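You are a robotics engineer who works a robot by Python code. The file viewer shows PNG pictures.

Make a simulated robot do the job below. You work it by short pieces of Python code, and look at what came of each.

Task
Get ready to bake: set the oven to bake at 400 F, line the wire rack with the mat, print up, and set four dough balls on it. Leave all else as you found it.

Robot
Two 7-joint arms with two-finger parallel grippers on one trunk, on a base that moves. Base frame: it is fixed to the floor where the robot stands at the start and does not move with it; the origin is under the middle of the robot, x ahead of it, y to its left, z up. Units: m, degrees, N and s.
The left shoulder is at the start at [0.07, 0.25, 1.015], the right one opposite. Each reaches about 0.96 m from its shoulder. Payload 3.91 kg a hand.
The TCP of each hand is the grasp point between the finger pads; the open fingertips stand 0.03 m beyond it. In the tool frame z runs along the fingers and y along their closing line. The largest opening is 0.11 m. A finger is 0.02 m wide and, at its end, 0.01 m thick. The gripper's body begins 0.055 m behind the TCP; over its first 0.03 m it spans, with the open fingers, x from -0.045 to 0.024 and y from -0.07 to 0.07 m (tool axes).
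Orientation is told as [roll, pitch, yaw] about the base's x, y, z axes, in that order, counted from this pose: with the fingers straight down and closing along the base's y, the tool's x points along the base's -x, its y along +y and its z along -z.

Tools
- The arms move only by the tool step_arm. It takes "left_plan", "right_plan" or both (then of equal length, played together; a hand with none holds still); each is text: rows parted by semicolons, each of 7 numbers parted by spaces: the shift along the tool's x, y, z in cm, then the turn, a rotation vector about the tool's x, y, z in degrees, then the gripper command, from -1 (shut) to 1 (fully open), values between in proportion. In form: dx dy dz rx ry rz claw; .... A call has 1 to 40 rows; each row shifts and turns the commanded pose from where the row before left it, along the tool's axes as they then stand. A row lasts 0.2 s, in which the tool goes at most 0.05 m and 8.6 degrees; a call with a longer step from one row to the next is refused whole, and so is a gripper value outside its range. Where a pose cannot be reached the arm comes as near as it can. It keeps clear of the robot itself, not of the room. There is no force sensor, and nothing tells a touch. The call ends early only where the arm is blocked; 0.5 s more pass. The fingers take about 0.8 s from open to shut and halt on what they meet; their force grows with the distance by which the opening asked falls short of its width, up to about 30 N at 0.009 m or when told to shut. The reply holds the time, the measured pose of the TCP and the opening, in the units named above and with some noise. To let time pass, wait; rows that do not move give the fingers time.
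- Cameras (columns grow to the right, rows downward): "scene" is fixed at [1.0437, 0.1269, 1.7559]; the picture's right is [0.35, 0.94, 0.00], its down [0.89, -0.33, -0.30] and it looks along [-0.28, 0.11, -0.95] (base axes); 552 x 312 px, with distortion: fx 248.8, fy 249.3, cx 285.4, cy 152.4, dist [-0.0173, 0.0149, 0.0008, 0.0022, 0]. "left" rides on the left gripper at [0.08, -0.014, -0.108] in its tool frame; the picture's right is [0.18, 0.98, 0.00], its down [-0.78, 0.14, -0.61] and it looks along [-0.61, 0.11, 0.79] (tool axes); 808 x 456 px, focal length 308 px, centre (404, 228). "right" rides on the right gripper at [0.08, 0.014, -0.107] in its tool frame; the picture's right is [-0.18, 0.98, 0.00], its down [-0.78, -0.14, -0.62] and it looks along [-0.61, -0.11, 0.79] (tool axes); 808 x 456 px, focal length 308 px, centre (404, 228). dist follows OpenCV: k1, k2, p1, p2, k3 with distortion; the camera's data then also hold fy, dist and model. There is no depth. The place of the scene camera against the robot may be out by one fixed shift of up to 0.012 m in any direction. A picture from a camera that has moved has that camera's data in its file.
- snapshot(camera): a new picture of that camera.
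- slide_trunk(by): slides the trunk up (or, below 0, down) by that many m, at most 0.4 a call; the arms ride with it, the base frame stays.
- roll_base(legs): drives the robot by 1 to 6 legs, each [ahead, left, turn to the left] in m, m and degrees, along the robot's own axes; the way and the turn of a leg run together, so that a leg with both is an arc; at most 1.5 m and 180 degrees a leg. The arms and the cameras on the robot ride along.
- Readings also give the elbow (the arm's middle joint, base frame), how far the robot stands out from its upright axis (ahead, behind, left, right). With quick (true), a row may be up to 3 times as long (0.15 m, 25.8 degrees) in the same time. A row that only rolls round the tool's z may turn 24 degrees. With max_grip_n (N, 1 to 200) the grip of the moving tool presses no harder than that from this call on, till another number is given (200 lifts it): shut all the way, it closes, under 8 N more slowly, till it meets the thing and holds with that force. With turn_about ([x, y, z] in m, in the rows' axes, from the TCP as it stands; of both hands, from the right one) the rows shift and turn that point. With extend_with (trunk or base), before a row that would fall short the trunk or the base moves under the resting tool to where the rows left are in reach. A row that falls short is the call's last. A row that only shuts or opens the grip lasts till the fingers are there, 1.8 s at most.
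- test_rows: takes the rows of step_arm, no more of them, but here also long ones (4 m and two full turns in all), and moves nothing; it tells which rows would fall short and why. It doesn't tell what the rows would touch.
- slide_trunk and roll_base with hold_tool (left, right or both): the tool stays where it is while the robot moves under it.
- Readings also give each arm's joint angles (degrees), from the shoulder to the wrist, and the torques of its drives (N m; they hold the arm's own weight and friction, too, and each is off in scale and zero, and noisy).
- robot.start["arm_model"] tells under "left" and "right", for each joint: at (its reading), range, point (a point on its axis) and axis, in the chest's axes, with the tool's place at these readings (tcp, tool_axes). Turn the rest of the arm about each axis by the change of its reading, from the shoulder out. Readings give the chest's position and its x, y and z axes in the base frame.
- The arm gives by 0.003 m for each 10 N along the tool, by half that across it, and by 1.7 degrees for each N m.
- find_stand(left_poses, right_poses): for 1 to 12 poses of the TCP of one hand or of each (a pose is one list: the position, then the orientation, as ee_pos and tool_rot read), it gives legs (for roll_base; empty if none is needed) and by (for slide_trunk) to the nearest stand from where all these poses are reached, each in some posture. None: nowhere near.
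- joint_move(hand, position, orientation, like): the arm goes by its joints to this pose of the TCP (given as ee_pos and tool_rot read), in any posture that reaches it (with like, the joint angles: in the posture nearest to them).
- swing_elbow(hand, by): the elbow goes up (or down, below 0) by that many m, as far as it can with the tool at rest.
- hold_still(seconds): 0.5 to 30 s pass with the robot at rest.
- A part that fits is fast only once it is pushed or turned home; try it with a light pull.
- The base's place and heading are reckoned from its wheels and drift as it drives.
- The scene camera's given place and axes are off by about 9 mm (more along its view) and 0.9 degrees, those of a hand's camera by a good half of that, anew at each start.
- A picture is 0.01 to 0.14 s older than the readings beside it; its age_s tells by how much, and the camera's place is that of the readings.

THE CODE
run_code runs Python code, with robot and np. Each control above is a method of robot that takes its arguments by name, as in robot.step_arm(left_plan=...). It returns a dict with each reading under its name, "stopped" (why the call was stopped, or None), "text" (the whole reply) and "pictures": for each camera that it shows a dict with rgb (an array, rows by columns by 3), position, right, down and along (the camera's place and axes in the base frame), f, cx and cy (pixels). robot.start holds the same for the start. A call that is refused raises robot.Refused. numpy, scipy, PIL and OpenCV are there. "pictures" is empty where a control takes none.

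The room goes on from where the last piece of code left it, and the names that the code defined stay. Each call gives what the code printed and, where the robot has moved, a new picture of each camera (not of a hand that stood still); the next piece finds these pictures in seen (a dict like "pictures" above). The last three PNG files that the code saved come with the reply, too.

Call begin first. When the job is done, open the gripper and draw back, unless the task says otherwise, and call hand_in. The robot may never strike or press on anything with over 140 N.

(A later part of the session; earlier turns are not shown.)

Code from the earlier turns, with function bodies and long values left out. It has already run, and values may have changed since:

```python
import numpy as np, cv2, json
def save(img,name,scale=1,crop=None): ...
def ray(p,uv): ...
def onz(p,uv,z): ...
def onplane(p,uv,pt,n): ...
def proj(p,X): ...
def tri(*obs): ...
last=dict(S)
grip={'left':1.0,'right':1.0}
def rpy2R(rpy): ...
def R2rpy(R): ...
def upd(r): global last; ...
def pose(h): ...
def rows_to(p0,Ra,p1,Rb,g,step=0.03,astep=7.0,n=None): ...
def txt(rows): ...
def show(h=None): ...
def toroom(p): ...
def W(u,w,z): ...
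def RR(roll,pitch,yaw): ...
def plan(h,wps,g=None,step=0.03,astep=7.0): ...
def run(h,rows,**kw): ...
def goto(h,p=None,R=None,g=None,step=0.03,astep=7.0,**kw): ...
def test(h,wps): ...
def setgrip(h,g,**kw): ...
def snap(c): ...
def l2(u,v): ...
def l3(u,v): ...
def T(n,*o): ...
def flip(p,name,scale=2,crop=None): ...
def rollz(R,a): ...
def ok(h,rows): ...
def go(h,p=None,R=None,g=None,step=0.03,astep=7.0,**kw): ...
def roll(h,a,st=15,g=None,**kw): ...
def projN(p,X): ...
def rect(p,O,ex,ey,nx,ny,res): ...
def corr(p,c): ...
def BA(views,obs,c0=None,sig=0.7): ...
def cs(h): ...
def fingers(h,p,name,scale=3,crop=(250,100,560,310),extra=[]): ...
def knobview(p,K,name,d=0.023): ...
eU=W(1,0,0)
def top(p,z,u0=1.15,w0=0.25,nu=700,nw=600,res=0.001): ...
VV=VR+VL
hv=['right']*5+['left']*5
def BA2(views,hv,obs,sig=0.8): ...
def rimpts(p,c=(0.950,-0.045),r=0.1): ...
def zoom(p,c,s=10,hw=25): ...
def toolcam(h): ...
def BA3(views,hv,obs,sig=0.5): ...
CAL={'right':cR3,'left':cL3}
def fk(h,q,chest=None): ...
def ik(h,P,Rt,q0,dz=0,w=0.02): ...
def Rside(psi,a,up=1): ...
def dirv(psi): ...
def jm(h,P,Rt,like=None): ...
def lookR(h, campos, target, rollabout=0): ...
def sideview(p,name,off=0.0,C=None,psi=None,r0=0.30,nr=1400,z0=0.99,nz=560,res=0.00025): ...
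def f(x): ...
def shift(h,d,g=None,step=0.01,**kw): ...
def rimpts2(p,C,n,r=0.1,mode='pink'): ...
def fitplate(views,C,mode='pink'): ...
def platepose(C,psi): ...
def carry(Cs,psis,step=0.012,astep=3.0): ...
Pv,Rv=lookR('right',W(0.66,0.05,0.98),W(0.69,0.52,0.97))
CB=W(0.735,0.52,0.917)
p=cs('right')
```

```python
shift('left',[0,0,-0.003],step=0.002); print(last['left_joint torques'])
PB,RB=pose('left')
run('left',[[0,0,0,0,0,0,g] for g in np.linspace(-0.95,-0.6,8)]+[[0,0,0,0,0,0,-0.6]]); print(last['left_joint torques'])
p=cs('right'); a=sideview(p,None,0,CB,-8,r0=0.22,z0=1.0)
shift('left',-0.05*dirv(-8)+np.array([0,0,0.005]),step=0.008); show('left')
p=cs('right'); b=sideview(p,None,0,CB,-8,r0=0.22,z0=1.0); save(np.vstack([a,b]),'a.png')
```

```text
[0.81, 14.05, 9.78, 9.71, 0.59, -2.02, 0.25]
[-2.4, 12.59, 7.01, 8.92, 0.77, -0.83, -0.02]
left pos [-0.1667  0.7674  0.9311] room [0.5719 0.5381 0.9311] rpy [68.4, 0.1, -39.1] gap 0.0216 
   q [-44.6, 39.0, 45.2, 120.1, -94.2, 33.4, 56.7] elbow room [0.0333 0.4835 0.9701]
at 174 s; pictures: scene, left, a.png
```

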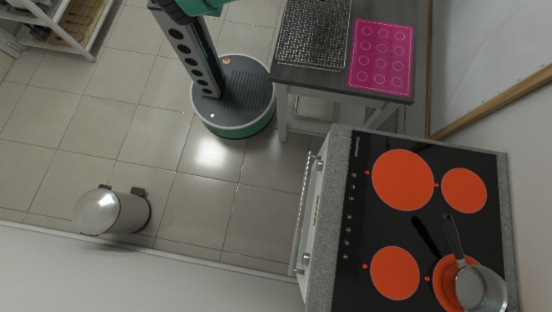

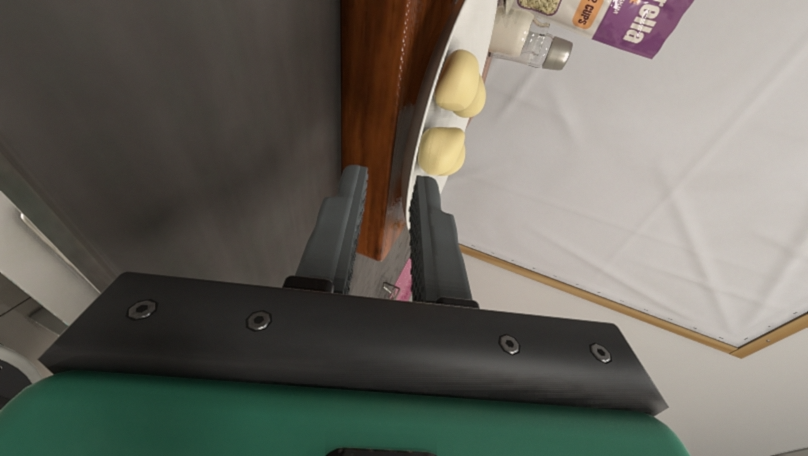

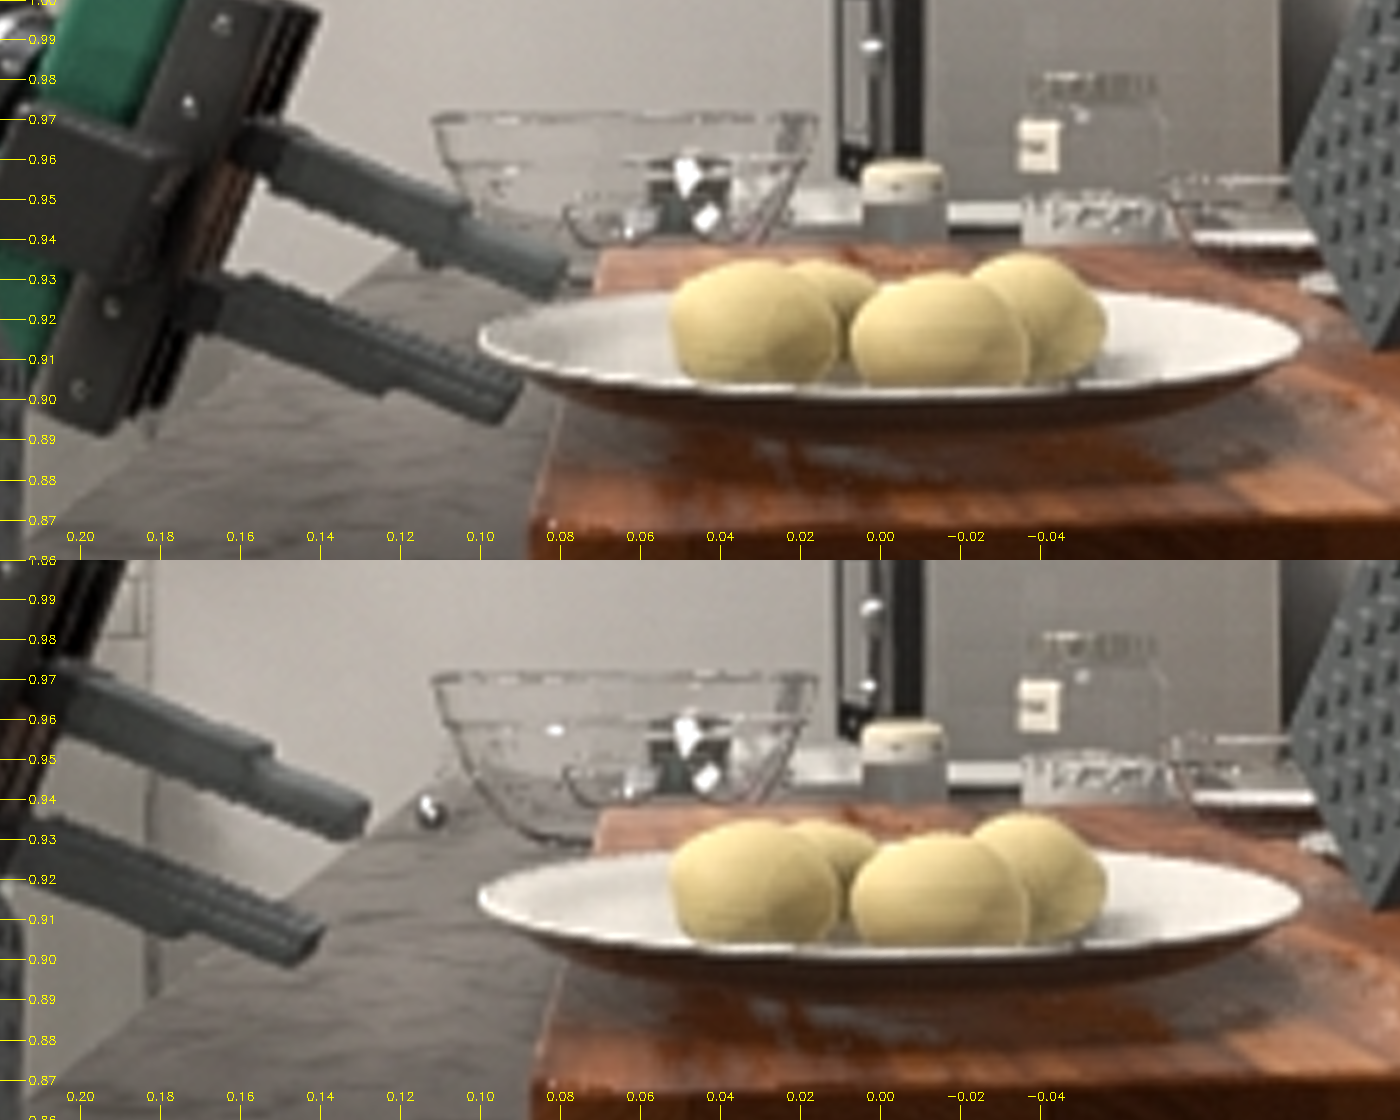

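```python
go('right',W(0.70,0.0,1.10),RR(0,-30,60))
jm('right',W(0.86,-0.23,1.06),RR(0,0,-1.6),[100,25,-85,75,-80,100,-125])
shift('left',[0,0,0.17],step=0.03)
jm('left',W(0.86,0.06,1.08),RR(0,0,-1.6),[110,20,-100,75,-65,90,-130]); show()
```

```text
ik [ 102.   32. -101.   78.  -79.   88. -134.] 0.0 [ 0.5818 -0.4744  1.262 ]
right pos [0.6403 0.6179 1.0606] room [ 0.8594 -0.2306  1.0606] rpy [-0.2, 0.2, 57.3] gap 0.1098 
   q [101.9, 32.9, -100.6, 78.7, -79.6, 88.1, -133.3] elbow room [ 0.5792 -0.4763  1.2615]
ik [ 103.   19. -101.   72.  -76.   88. -131.] 0.0 [0.6121 0.3352 1.2806]
left pos [0.3923 0.7681 1.08  ] room [0.8604 0.0593 1.08  ] rpy [-0.1, 0.2, 57.7] gap 0.0216 
   q [102.7, 19.9, -99.0, 73.3, -77.2, 89.0, -129.2] elbow room [0.6099 0.3423 1.2743]
left pos [0.3923 0.7681 1.08  ] room [0.8604 0.0593 1.08  ] rpy [-0.1, 0.2, 57.7] gap 0.0216 
   q [102.7, 19.9, -99.0, 73.3, -77.2, 89.0, -129.2] elbow room [0.6099 0.3423 1.2743]
right pos [0.6417 0.6192 1.0597] room [ 0.8613 -0.2311  1.0597] rpy [-0.1, 0.2, 57.2] gap 0.1098 
   q [101.3, 33.3, -99.4, 79.4, -80.4, 88.7, -132.8] elbow room [ 0.5831 -0.4813  1.258 ]
base [0.1123, 0.1315, 59.3] trunk [-0.629, 0.311] out [0.746, 0.29, 0.446, 0.533] t 188.1
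at 188 s; pictures: scene, right, left
```

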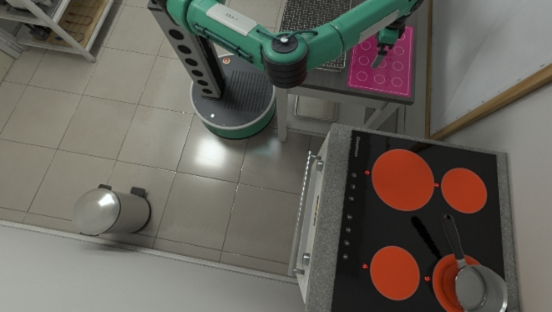

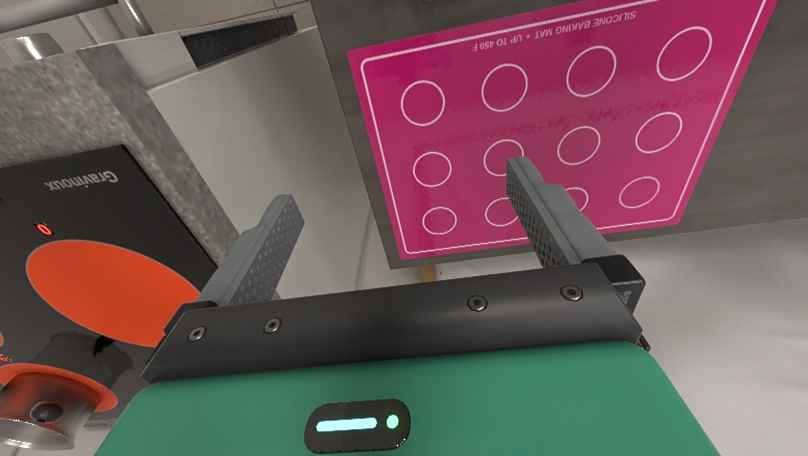

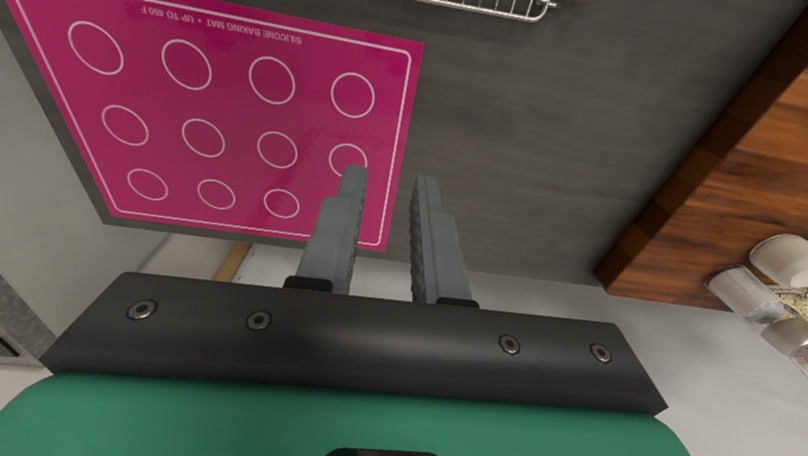

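```python
pr,pl=cs('right'),cs('left')
for n,uv in dict(NR=(347,50),FR=(401,260),FL=(677,225)).items(): print(n,toroom(onz(pr,uv,0.859)))
for n,uv in dict(NL=(423,43),FL=(386,251),FR=(111,216)).items(): print(n,toroom(onz(pl,uv,0.859)))
def gcmd(gap): return gap/0.055-1
RV0=RR(0,0,-1.6); mW=RV0[:,1]; mU=-RV0[:,0]
ER=W(0.937,-0.2737,0.859); EL=W(0.948,0.0757,0.859)
go('right',ER+0.05*mW+[0,0,0.06],RV0,g=gcmd(0.07),max_grip_n=200)
go('right',ER+0.05*mW+[0,0,0.037],RV0,step=0.008)
def probe(h,n,dz=0.0012):
    for i in range(n):
        shift(h,[0,0,-dz]); print(round(last[h+'_ee_pos'][2],4),last[h+'_joint torques'][:4])
probe('right',6)
```

```text
NR [ 0.8092 -0.2692  0.859 ]
FR [ 1.0645 -0.2777  0.859 ]
FL [1.0761 0.0701 0.859 ]
NL [0.8204 0.0797 0.859 ]
FL [1.0739 0.0759 0.859 ]
FR [ 1.0662 -0.276   0.859 ]
0.8952 [28.87, -1.69, 6.6, 0.88]
0.8936 [28.65, -1.15, 6.39, 1.38]
0.8928 [28.69, -2.12, 6.5, 0.89]
0.8926 [28.55, -1.65, 6.42, 0.69]
0.8926 [28.34, -1.76, 6.42, 0.68]
0.8924 [26.1, -1.68, 5.52, 0.8]
at 194 s; pictures: scene, right
```

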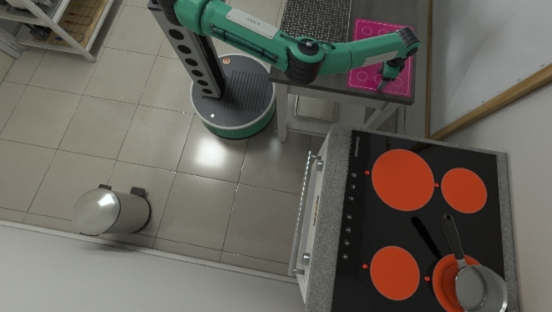

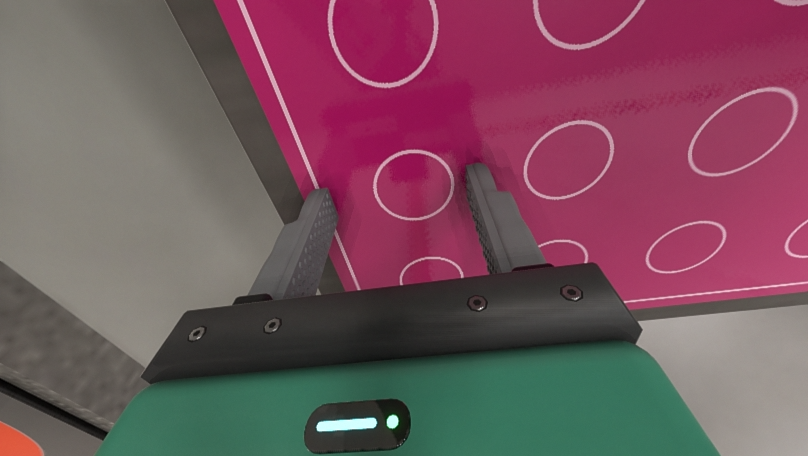

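```python
def pinchrows(g0,g1,side,n,dz=0):
    gs=np.linspace(g0,g1,n+1)
    return [[0,side*(gs[i]-gs[i+1])/2*100,dz*100/n,0,0,0,max(-1,gcmd(gs[i+1]))] for i in range(n)]
probe('right',1,0.001)
run('right',pinchrows(0.07,0.04,1,8)); show('right'); print(last['right_joint torques'])
pl=cs('left')
```

```text
0.8924 [24.76, -1.24, 4.11, 1.31]
right pos [0.6637 0.6978 0.8908] room [ 0.94   -0.2095  0.8908] rpy [0.0, -0.3, 57.1] gap 0.0399 
   q [85.9, 20.0, -101.2, 53.9, -86.0, 77.2, -143.9] elbow room [ 0.6216 -0.3967  1.1605]
[25.08, -2.3, 4.45, 2.23, 0.29, 0.15, -0.03]
at 196 s; pictures: scene, right
```

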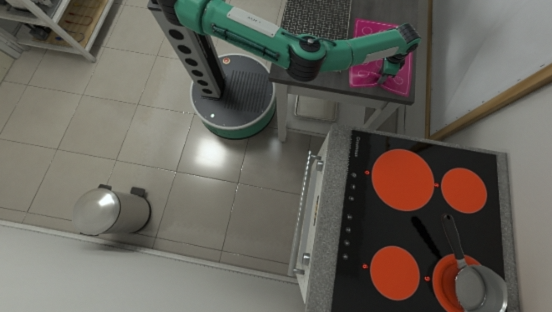

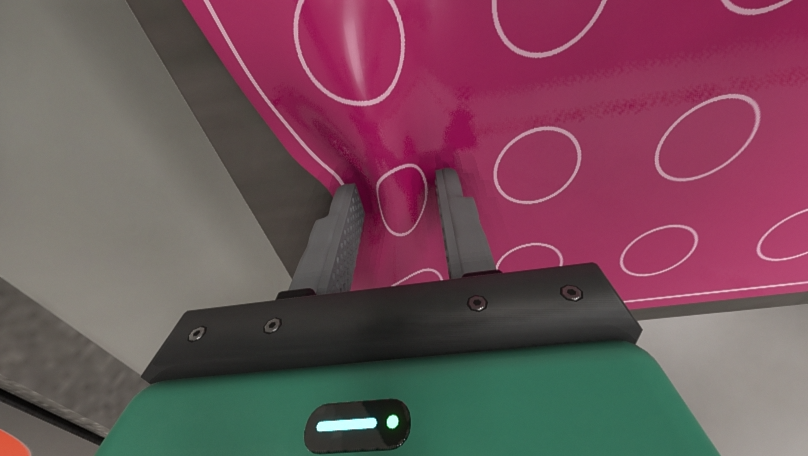

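```python
run('right',pinchrows(0.04,0.004,1,10)+[[0,0,0,0,0,0,-1]]*3); show('right'); print(last['right_joint torques'])
pl=cs('left'); save(pl['rgb'],'a.png',3,(0,0,460,290))
```

```text
right pos [0.6463 0.7077 0.8921] room [ 0.9395 -0.1895  0.8921] rpy [0.2, -0.2, 57.0] gap 0.0031 
   q [85.8, 18.1, -100.8, 52.8, -85.8, 77.4, -143.1] elbow room [ 0.6278 -0.3824  1.1601]
[23.79, -1.04, 3.57, 0.77, -0.16, 0.33, -0.11]
at 204 s; pictures: scene, right, a.png
```

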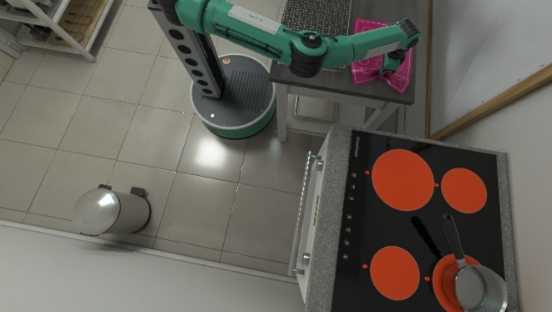

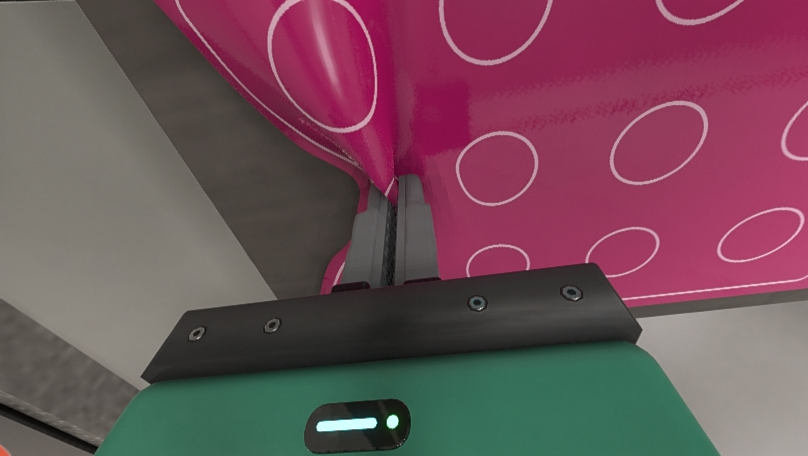

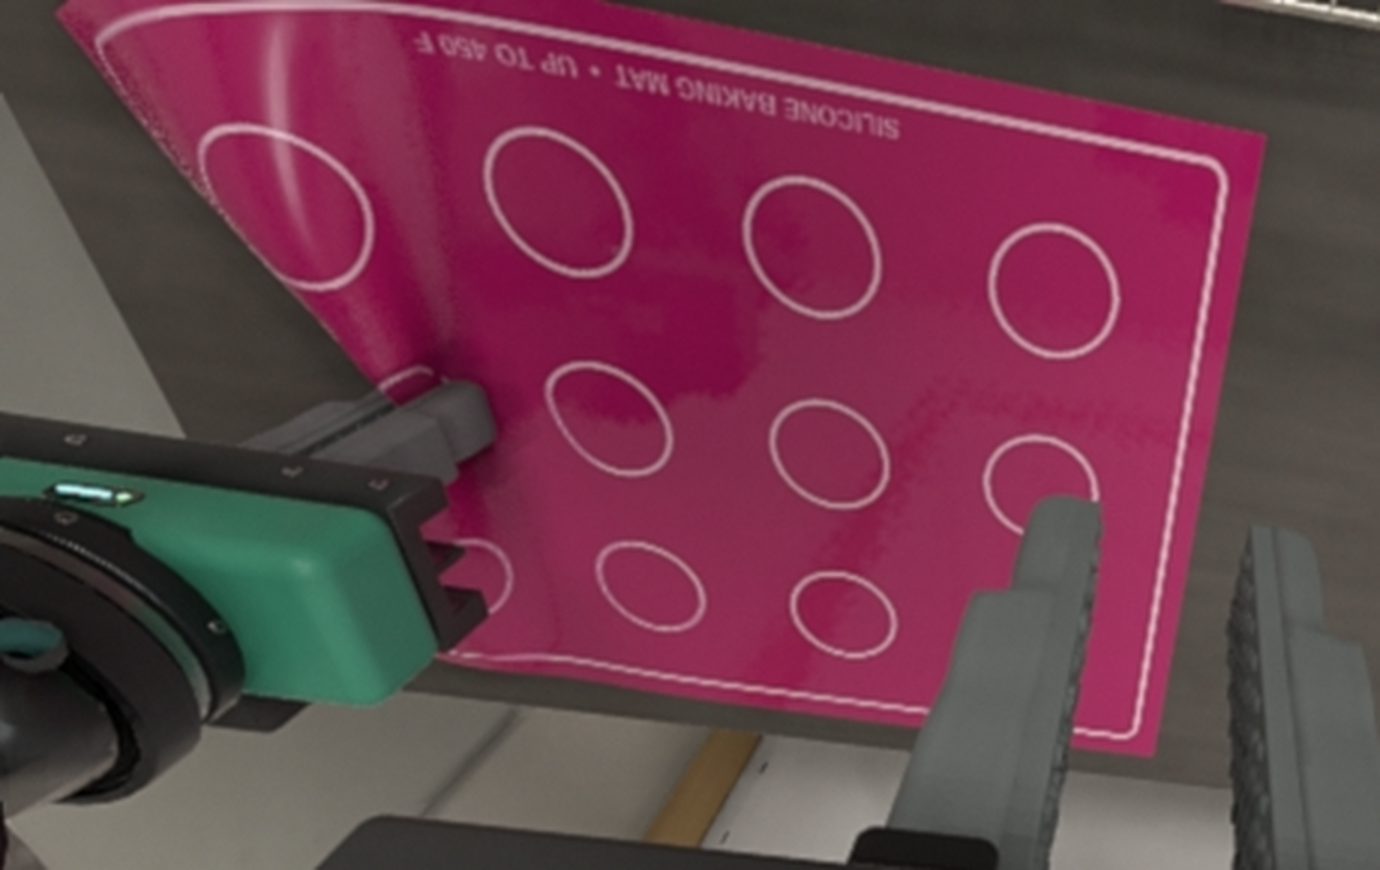

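```python
for n,uv in dict(NL=(1265/3,134/3),FL=(1155/3,757/3)).items(): print(n,toroom(onz(pl,uv,0.859)))
go('left',EL-0.05*mW+[0,0,0.07],RV0,g=gcmd(0.07))
go('left',EL-0.05*mW+[0,0,0.038],RV0,step=0.008); show('left')
probe('left',6)
```

```text
NL [0.8211 0.08   0.859 ]
FL [1.0755 0.0738 0.859 ]
left pos [0.4656 0.8253 0.8982] room [0.9472 0.026  0.8982] rpy [0.0, 0.1, 57.2] gap 0.0695 
   q [85.9, 3.2, -102.0, 40.0, -83.3, 78.9, -145.4] elbow room [0.6363 0.2258 1.1604]
0.8978 [27.98, -1.93, 5.06, 1.68]
0.8968 [28.1, -1.4, 4.86, 1.94]
0.8948 [27.99, -0.83, 4.79, 2.36]
0.8956 [27.48, -1.23, 4.63, 0.82]
0.894 [27.14, -1.42, 5.3, 1.43]
0.8926 [28.42, -1.7, 5.32, 1.32]
at 210 s; pictures: scene, left
```

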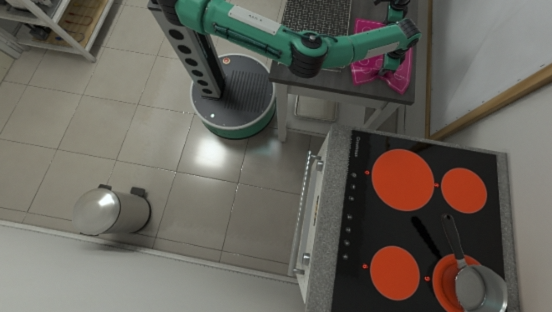

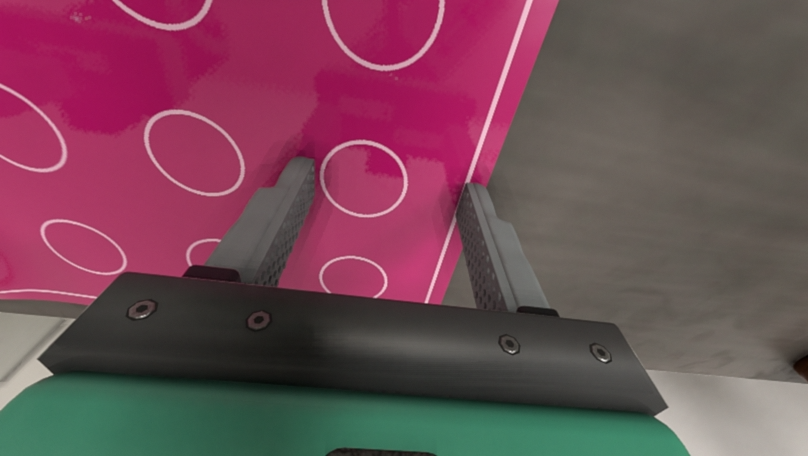

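```python
shift('left',[0,0,0.003]); shift('left',-0.004*mW)
probe('left',6,0.0012)
```

```text
0.8957 [28.15, -0.73, 4.66, 1.77]
0.8944 [27.68, -2.13, 4.82, 1.83]
0.8938 [27.71, -1.91, 4.26, 1.4]
0.8908 [27.79, -1.78, 4.06, 1.69]
0.8908 [26.84, -1.71, 4.85, 1.41]
0.8907 [23.9, -1.09, 3.59, 1.37]
at 214 s; pictures: scene, left
```

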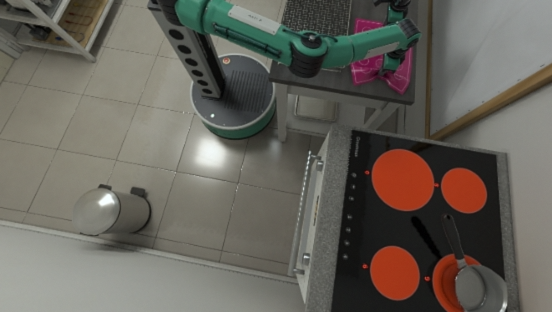

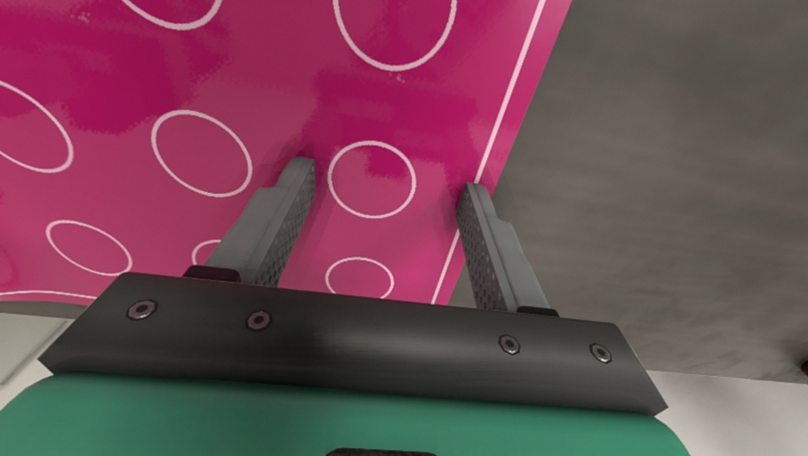

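```python
rows=pinchrows(0.07,0.004,-1,18)+[[0,0,0,0,0,0,-1]]*3
print(ok('left',rows))
run('left',rows); show(); print(last['left_joint torques'])
```

```text
True
left pos [0.4951 0.8073 0.8921] room [ 0.947  -0.0086  0.8921] rpy [0.3, -0.2, 57.4] gap 0.0023 
   q [84.7, -2.2, -102.0, 34.3, -83.7, 78.8, -145.5] elbow room [0.6379 0.1879 1.1526]
right pos [0.646  0.7075 0.8922] room [ 0.9392 -0.1893  0.8922] rpy [0.2, -0.4, 57.1] gap 0.0031 
   q [85.8, 18.1, -100.8, 52.9, -85.8, 77.3, -143.0] elbow room [ 0.6288 -0.383   1.1628]
base [0.1123, 0.1315, 59.3] trunk [-0.629, 0.311] out [0.83, 0.29, 0.311, 0.435] t 218.7
[23.64, -2.91, 3.19, 2.75, 0.59, -0.31, 0.04]
at 219 s; pictures: scene, left
```

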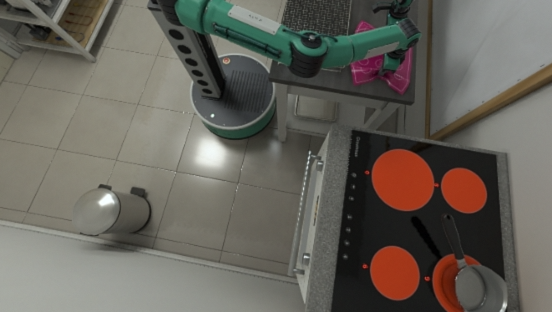

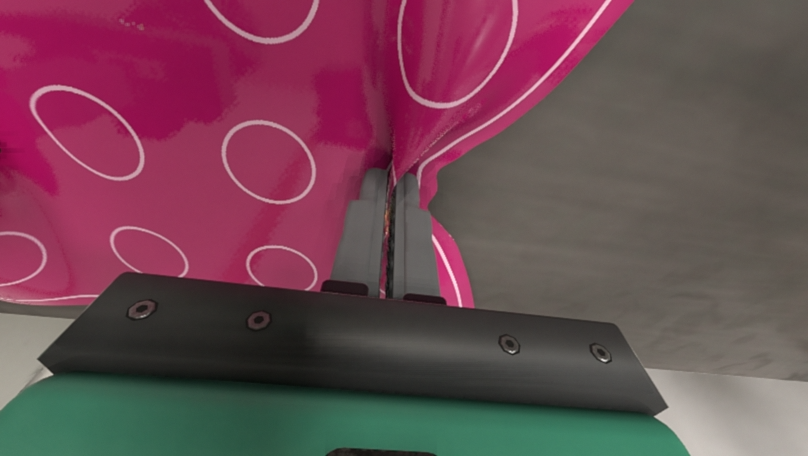

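```python
def both(dl,dr=None,step=0.008,n=None,**kw):
    dr=dl if dr is None else dr
    dl,dr=np.array(dl,float),np.array(dr,float)
    n=n or int(np.ceil(max(np.linalg.norm(dl),np.linalg.norm(dr))/step))
    pl_,Rl=pose('left');pr_,Rr=pose('right')
    a=txt(rows_to(pl_,Rl,pl_+dl,Rl,grip['left'],n=n));b=txt(rows_to(pr_,Rr,pr_+dr,Rr,grip['right'],n=n))
    t=robot.test_rows(left_plan=a,right_plan=b)['text']
    if 'every row is in reach' not in t: print(t); raise Exception('reach')
    return upd(robot.step_arm(left_plan=a,right_plan=b,**kw))
GL0,GR0=pose('left')[0],pose('right')[0]
both([0,0,0.04],step=0.005); show()
save(snap('scene')['rgb'],'a.png',7,(255,0,440,130))
```

```text
left pos [0.4938 0.8064 0.9299] room [ 0.9455 -0.0079  0.9299] rpy [0.2, -0.2, 57.4] gap 0.0023 
   q [87.9, -0.4, -101.0, 38.2, -83.0, 81.3, -143.7] elbow room [0.6375 0.2017 1.1745]
right pos [0.6486 0.7066 0.9271] room [ 0.9397 -0.192   0.9271] rpy [0.2, -0.2, 57.1] gap 0.0029 
   q [88.6, 19.2, -100.0, 55.2, -85.2, 80.1, -142.1] elbow room [ 0.6237 -0.387   1.1815]
base [0.1123, 0.1315, 59.3] trunk [-0.629, 0.311] out [0.83, 0.29, 0.309, 0.443] t 221.3
at 222 s; pictures: scene, right, left, a.png
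```

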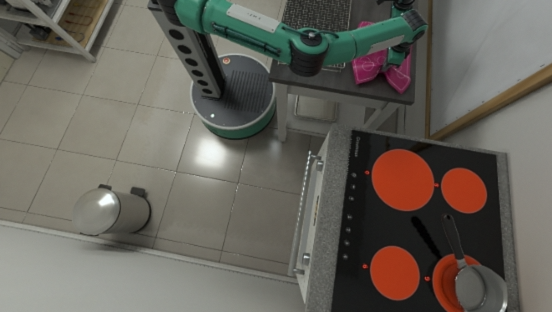

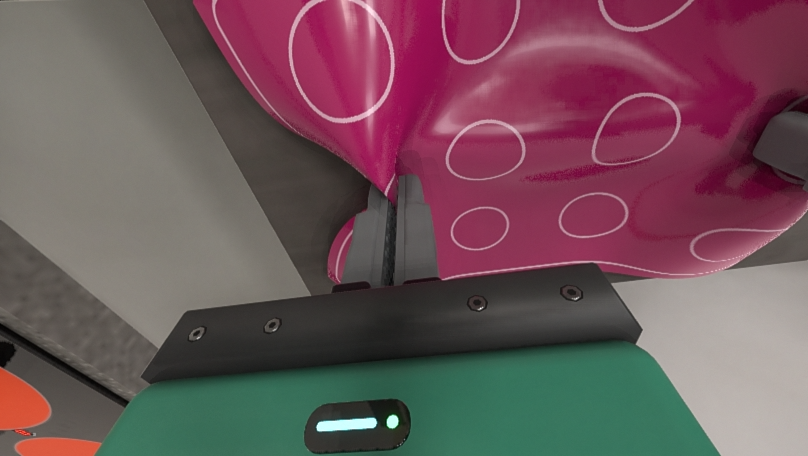

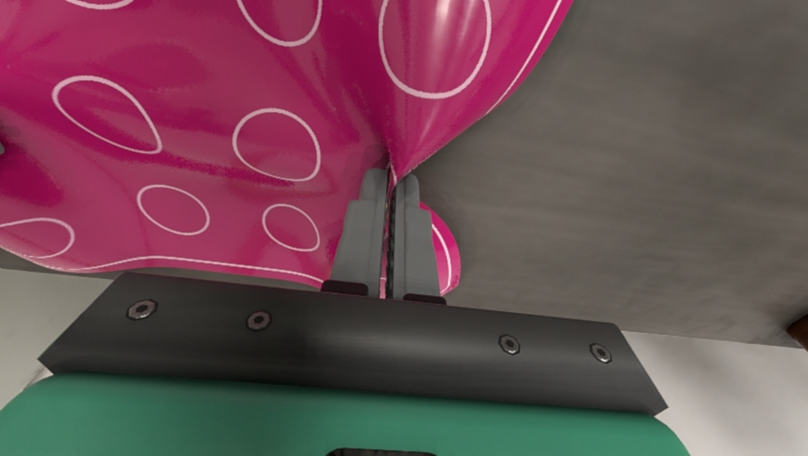

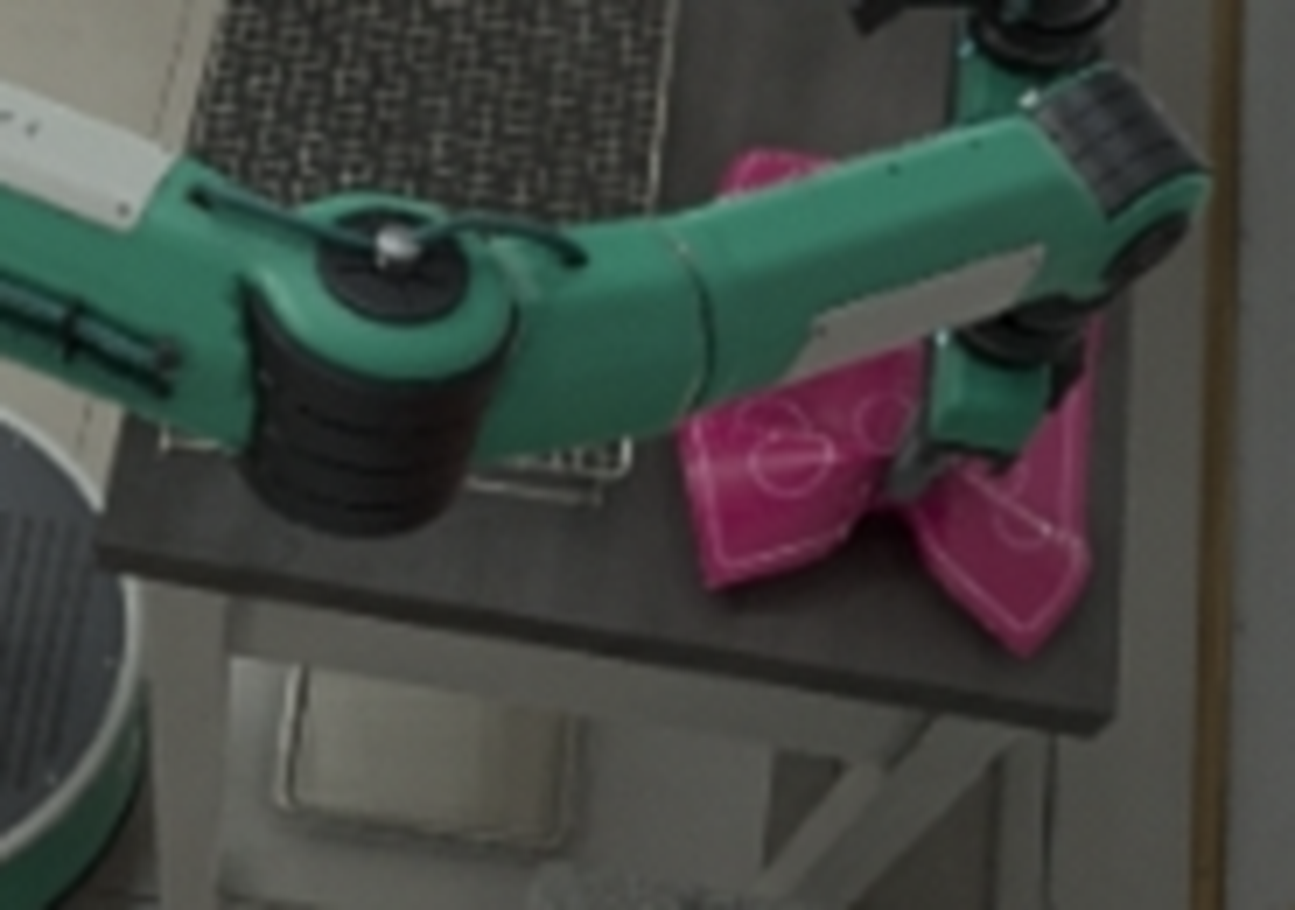

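```python
both([0,0,0.09],step=0.008); show()
save(snap('scene')['rgb'],'a.png',7,(255,0,440,130))
```

```text
left pos [0.4937 0.8043 1.0193] room [ 0.9437 -0.0089  1.0193] rpy [0.2, -0.2, 57.3] gap 0.0023 
   q [93.9, 0.8, -98.8, 40.8, -81.3, 87.1, -142.6] elbow room [0.6378 0.207  1.228 ]
right pos [0.6493 0.7052 1.018 ] room [ 0.9389 -0.1934  1.018 ] rpy [0.2, -0.2, 57.1] gap 0.0029 
   q [94.2, 20.1, -97.4, 56.9, -83.6, 86.5, -141.5] elbow room [ 0.6228 -0.3935  1.2255]
base [0.1123, 0.1315, 59.3] trunk [-0.629, 0.311] out [0.829, 0.29, 0.315, 0.448] t 224.5
at 225 s; pictures: scene, right, left, a.png
```

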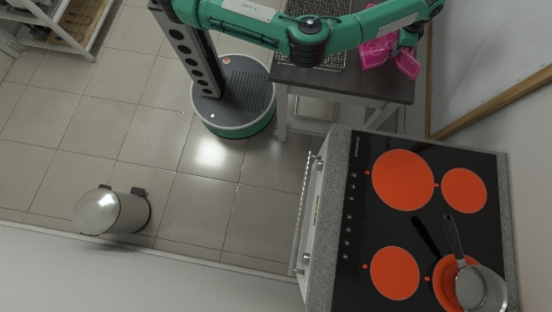

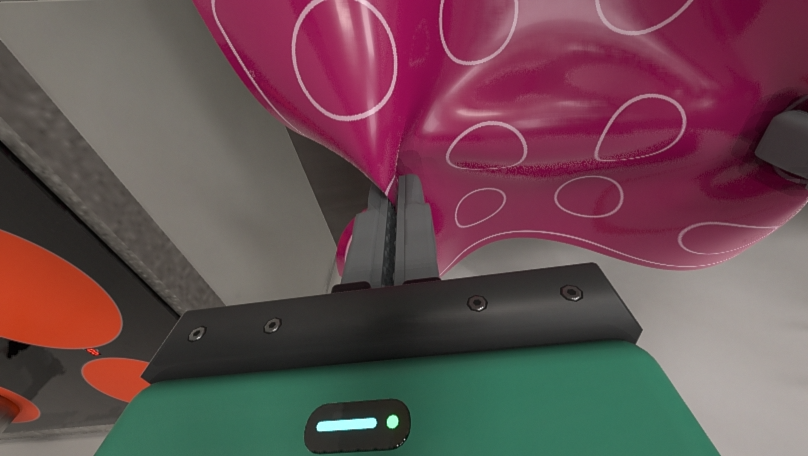

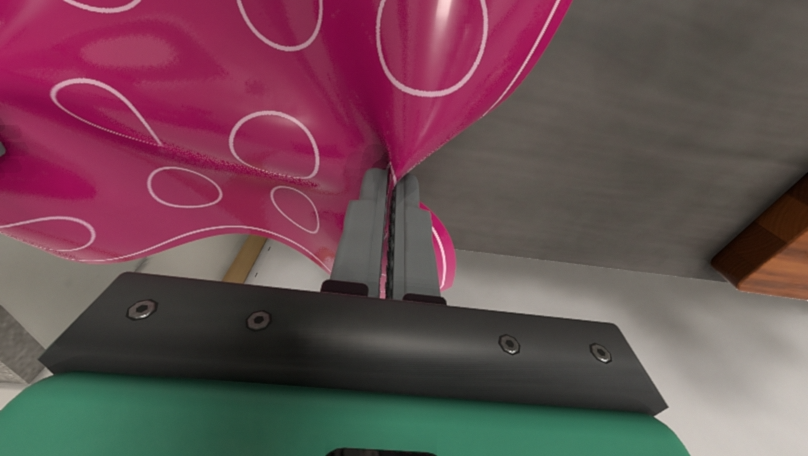

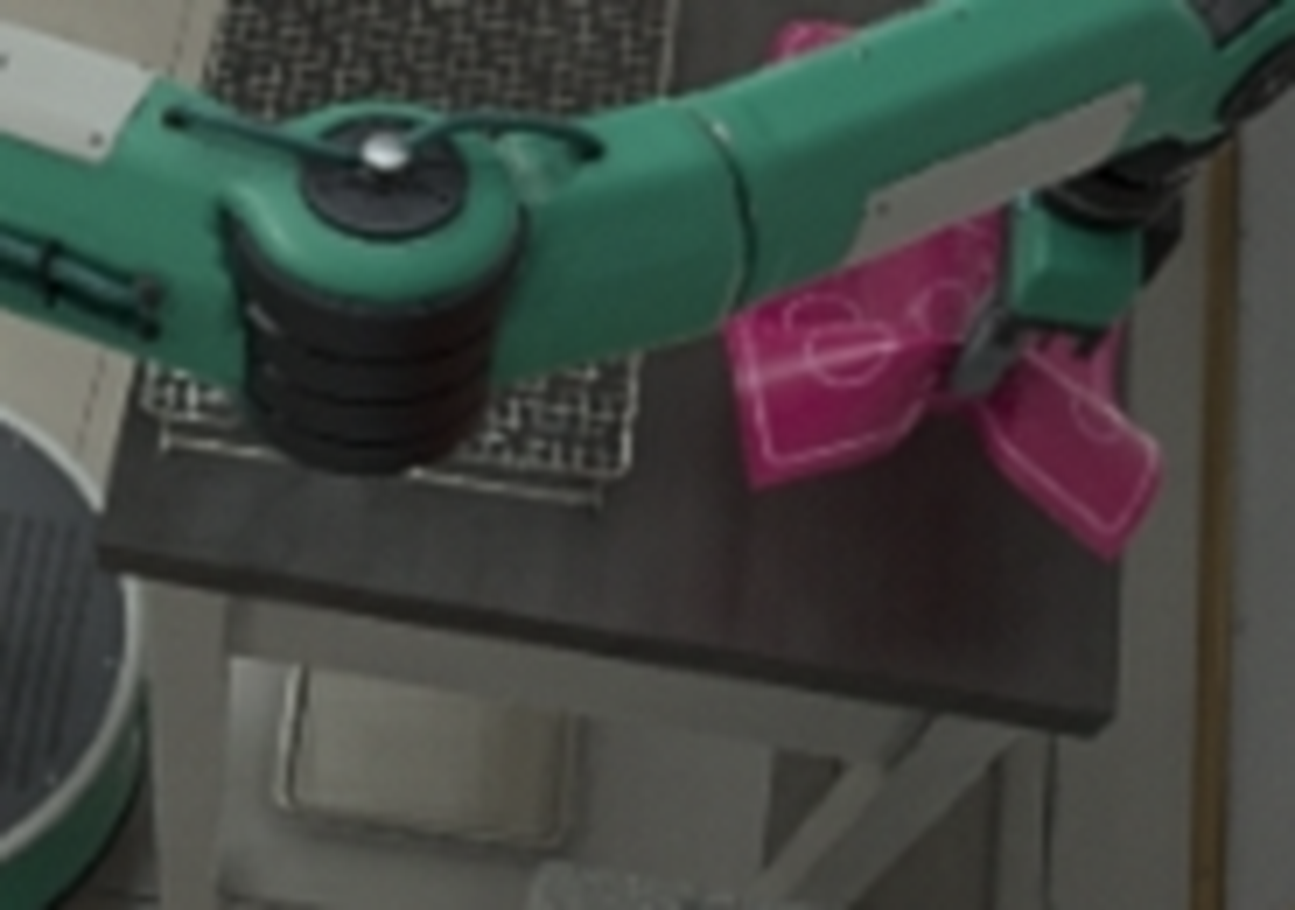

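```python
def bothto(Pl,Pr,Rl=None,Rr=None,step=0.01,**kw):
    pl_,Rl0=pose('left');pr_,Rr0=pose('right')
    Rl=Rl0 if Rl is None else Rl; Rr=Rr0 if Rr is None else Rr
    n=int(np.ceil(max(np.linalg.norm(Pl-pl_),np.linalg.norm(Pr-pr_))/step))
    a=txt(rows_to(pl_,Rl0,Pl,Rl,grip['left'],n=n));b=txt(rows_to(pr_,Rr0,Pr,Rr,grip['right'],n=n))
    t=robot.test_rows(left_plan=a,right_plan=b)['text']
    if 'every row is in reach' not in t: print(t); raise Exception('reach')
    return upd(robot.step_arm(left_plan=a,right_plan=b,**kw))
VC=[corr(v,CAL[h]) for v,h in zip(VV,hv)]
TV=[top(p,0.884,0.85,0.25,800,1100,0.0005) for p in (VC[3],VC[8])]
save(np.hstack([TV[1][:,:550],TV[0][:,550:]]),'b.png')
bothto(W(0.6545,0.074,1.02),W(0.652,-0.1086,1.02),RR(0,0,0),RR(0,0,0),step=0.012); show()
save(snap('scene')['rgb'],'a.png',7,(255,0,440,130))
```

```text
left pos [0.2731 0.5996 1.0193] room [0.6546 0.0747 1.0193] rpy [-0.4, 0.0, 59.2] gap 0.0023 
   q [100.5, 34.8, -99.8, 117.0, -84.1, 82.4, -99.1] elbow room [0.57   0.4363 1.2577]
right pos [0.4275 0.5049 1.0215] room [ 0.653  -0.1064  1.0215] rpy [0.0, 0.4, 58.9] gap 0.0029 
   q [98.2, 32.0, -96.4, 116.0, -84.5, 85.1, -96.2] elbow room [ 0.5892 -0.4693  1.2442]
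base [0.1123, 0.1315, 59.3] trunk [-0.631, 0.309] out [0.531, 0.29, 0.535, 0.515] t 231.8
at 232 s; pictures: scene, right, left, b.png, a.png
```

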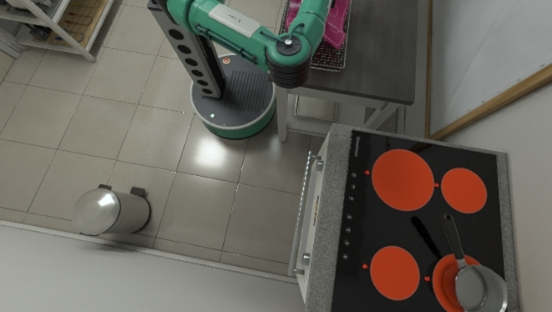

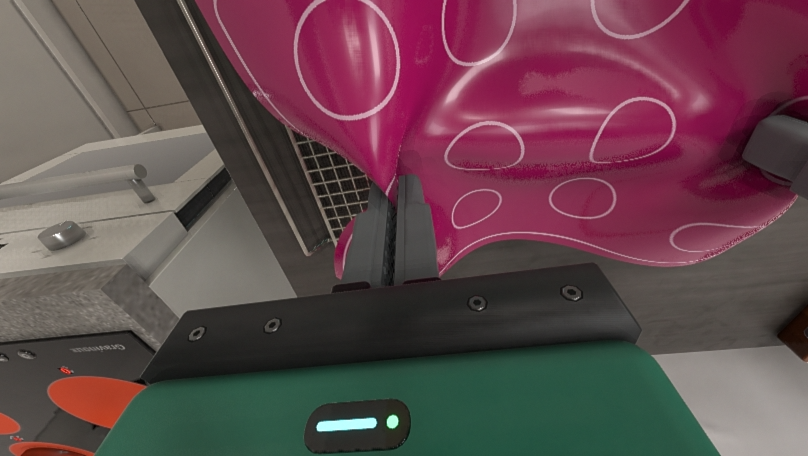

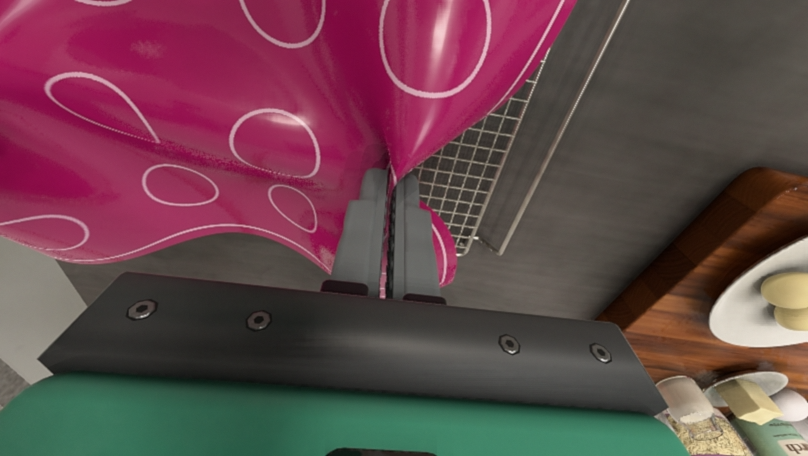

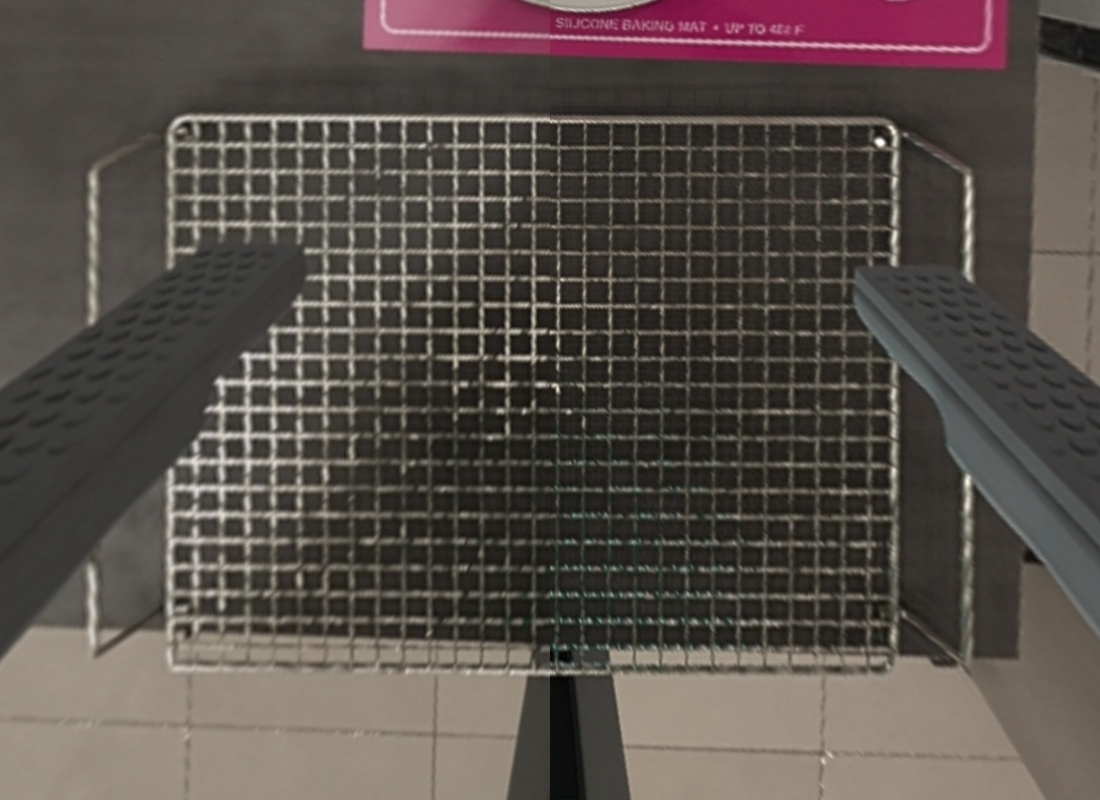

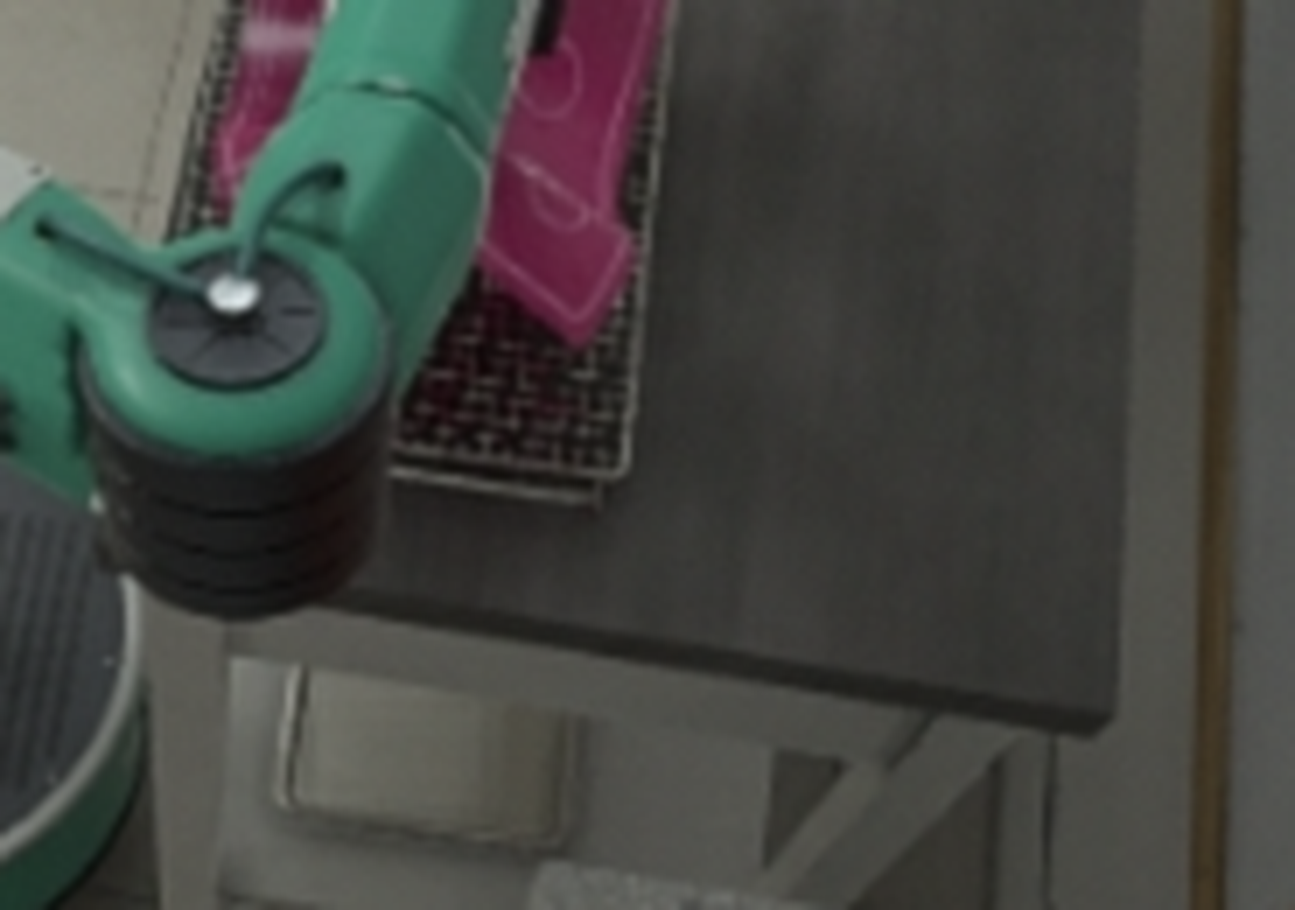

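```python
both([0,0,-0.065],step=0.006); show()
save(snap('scene')['rgb'],'a.png',7,(255,0,440,130))
```

```text
left pos [0.2721 0.6026 0.9545] room [0.6567 0.0771 0.9545] rpy [-0.4, 0.0, 59.2] gap 0.0023 
   q [94.1, 34.2, -103.7, 116.3, -92.1, 77.9, -98.3] elbow room [0.5775 0.4355 1.2217]
right pos [0.427  0.5041 0.9572] room [ 0.652  -0.1064  0.9572] rpy [0.0, 0.4, 58.9] gap 0.0029 
   q [92.2, 31.2, -101.0, 115.3, -92.4, 80.3, -95.4] elbow room [ 0.5957 -0.4682  1.2142]
base [0.1123, 0.1315, 59.3] trunk [-0.631, 0.309] out [0.532, 0.29, 0.534, 0.513] t 235.6
at 236 s; pictures: scene, right, left, a.png
```

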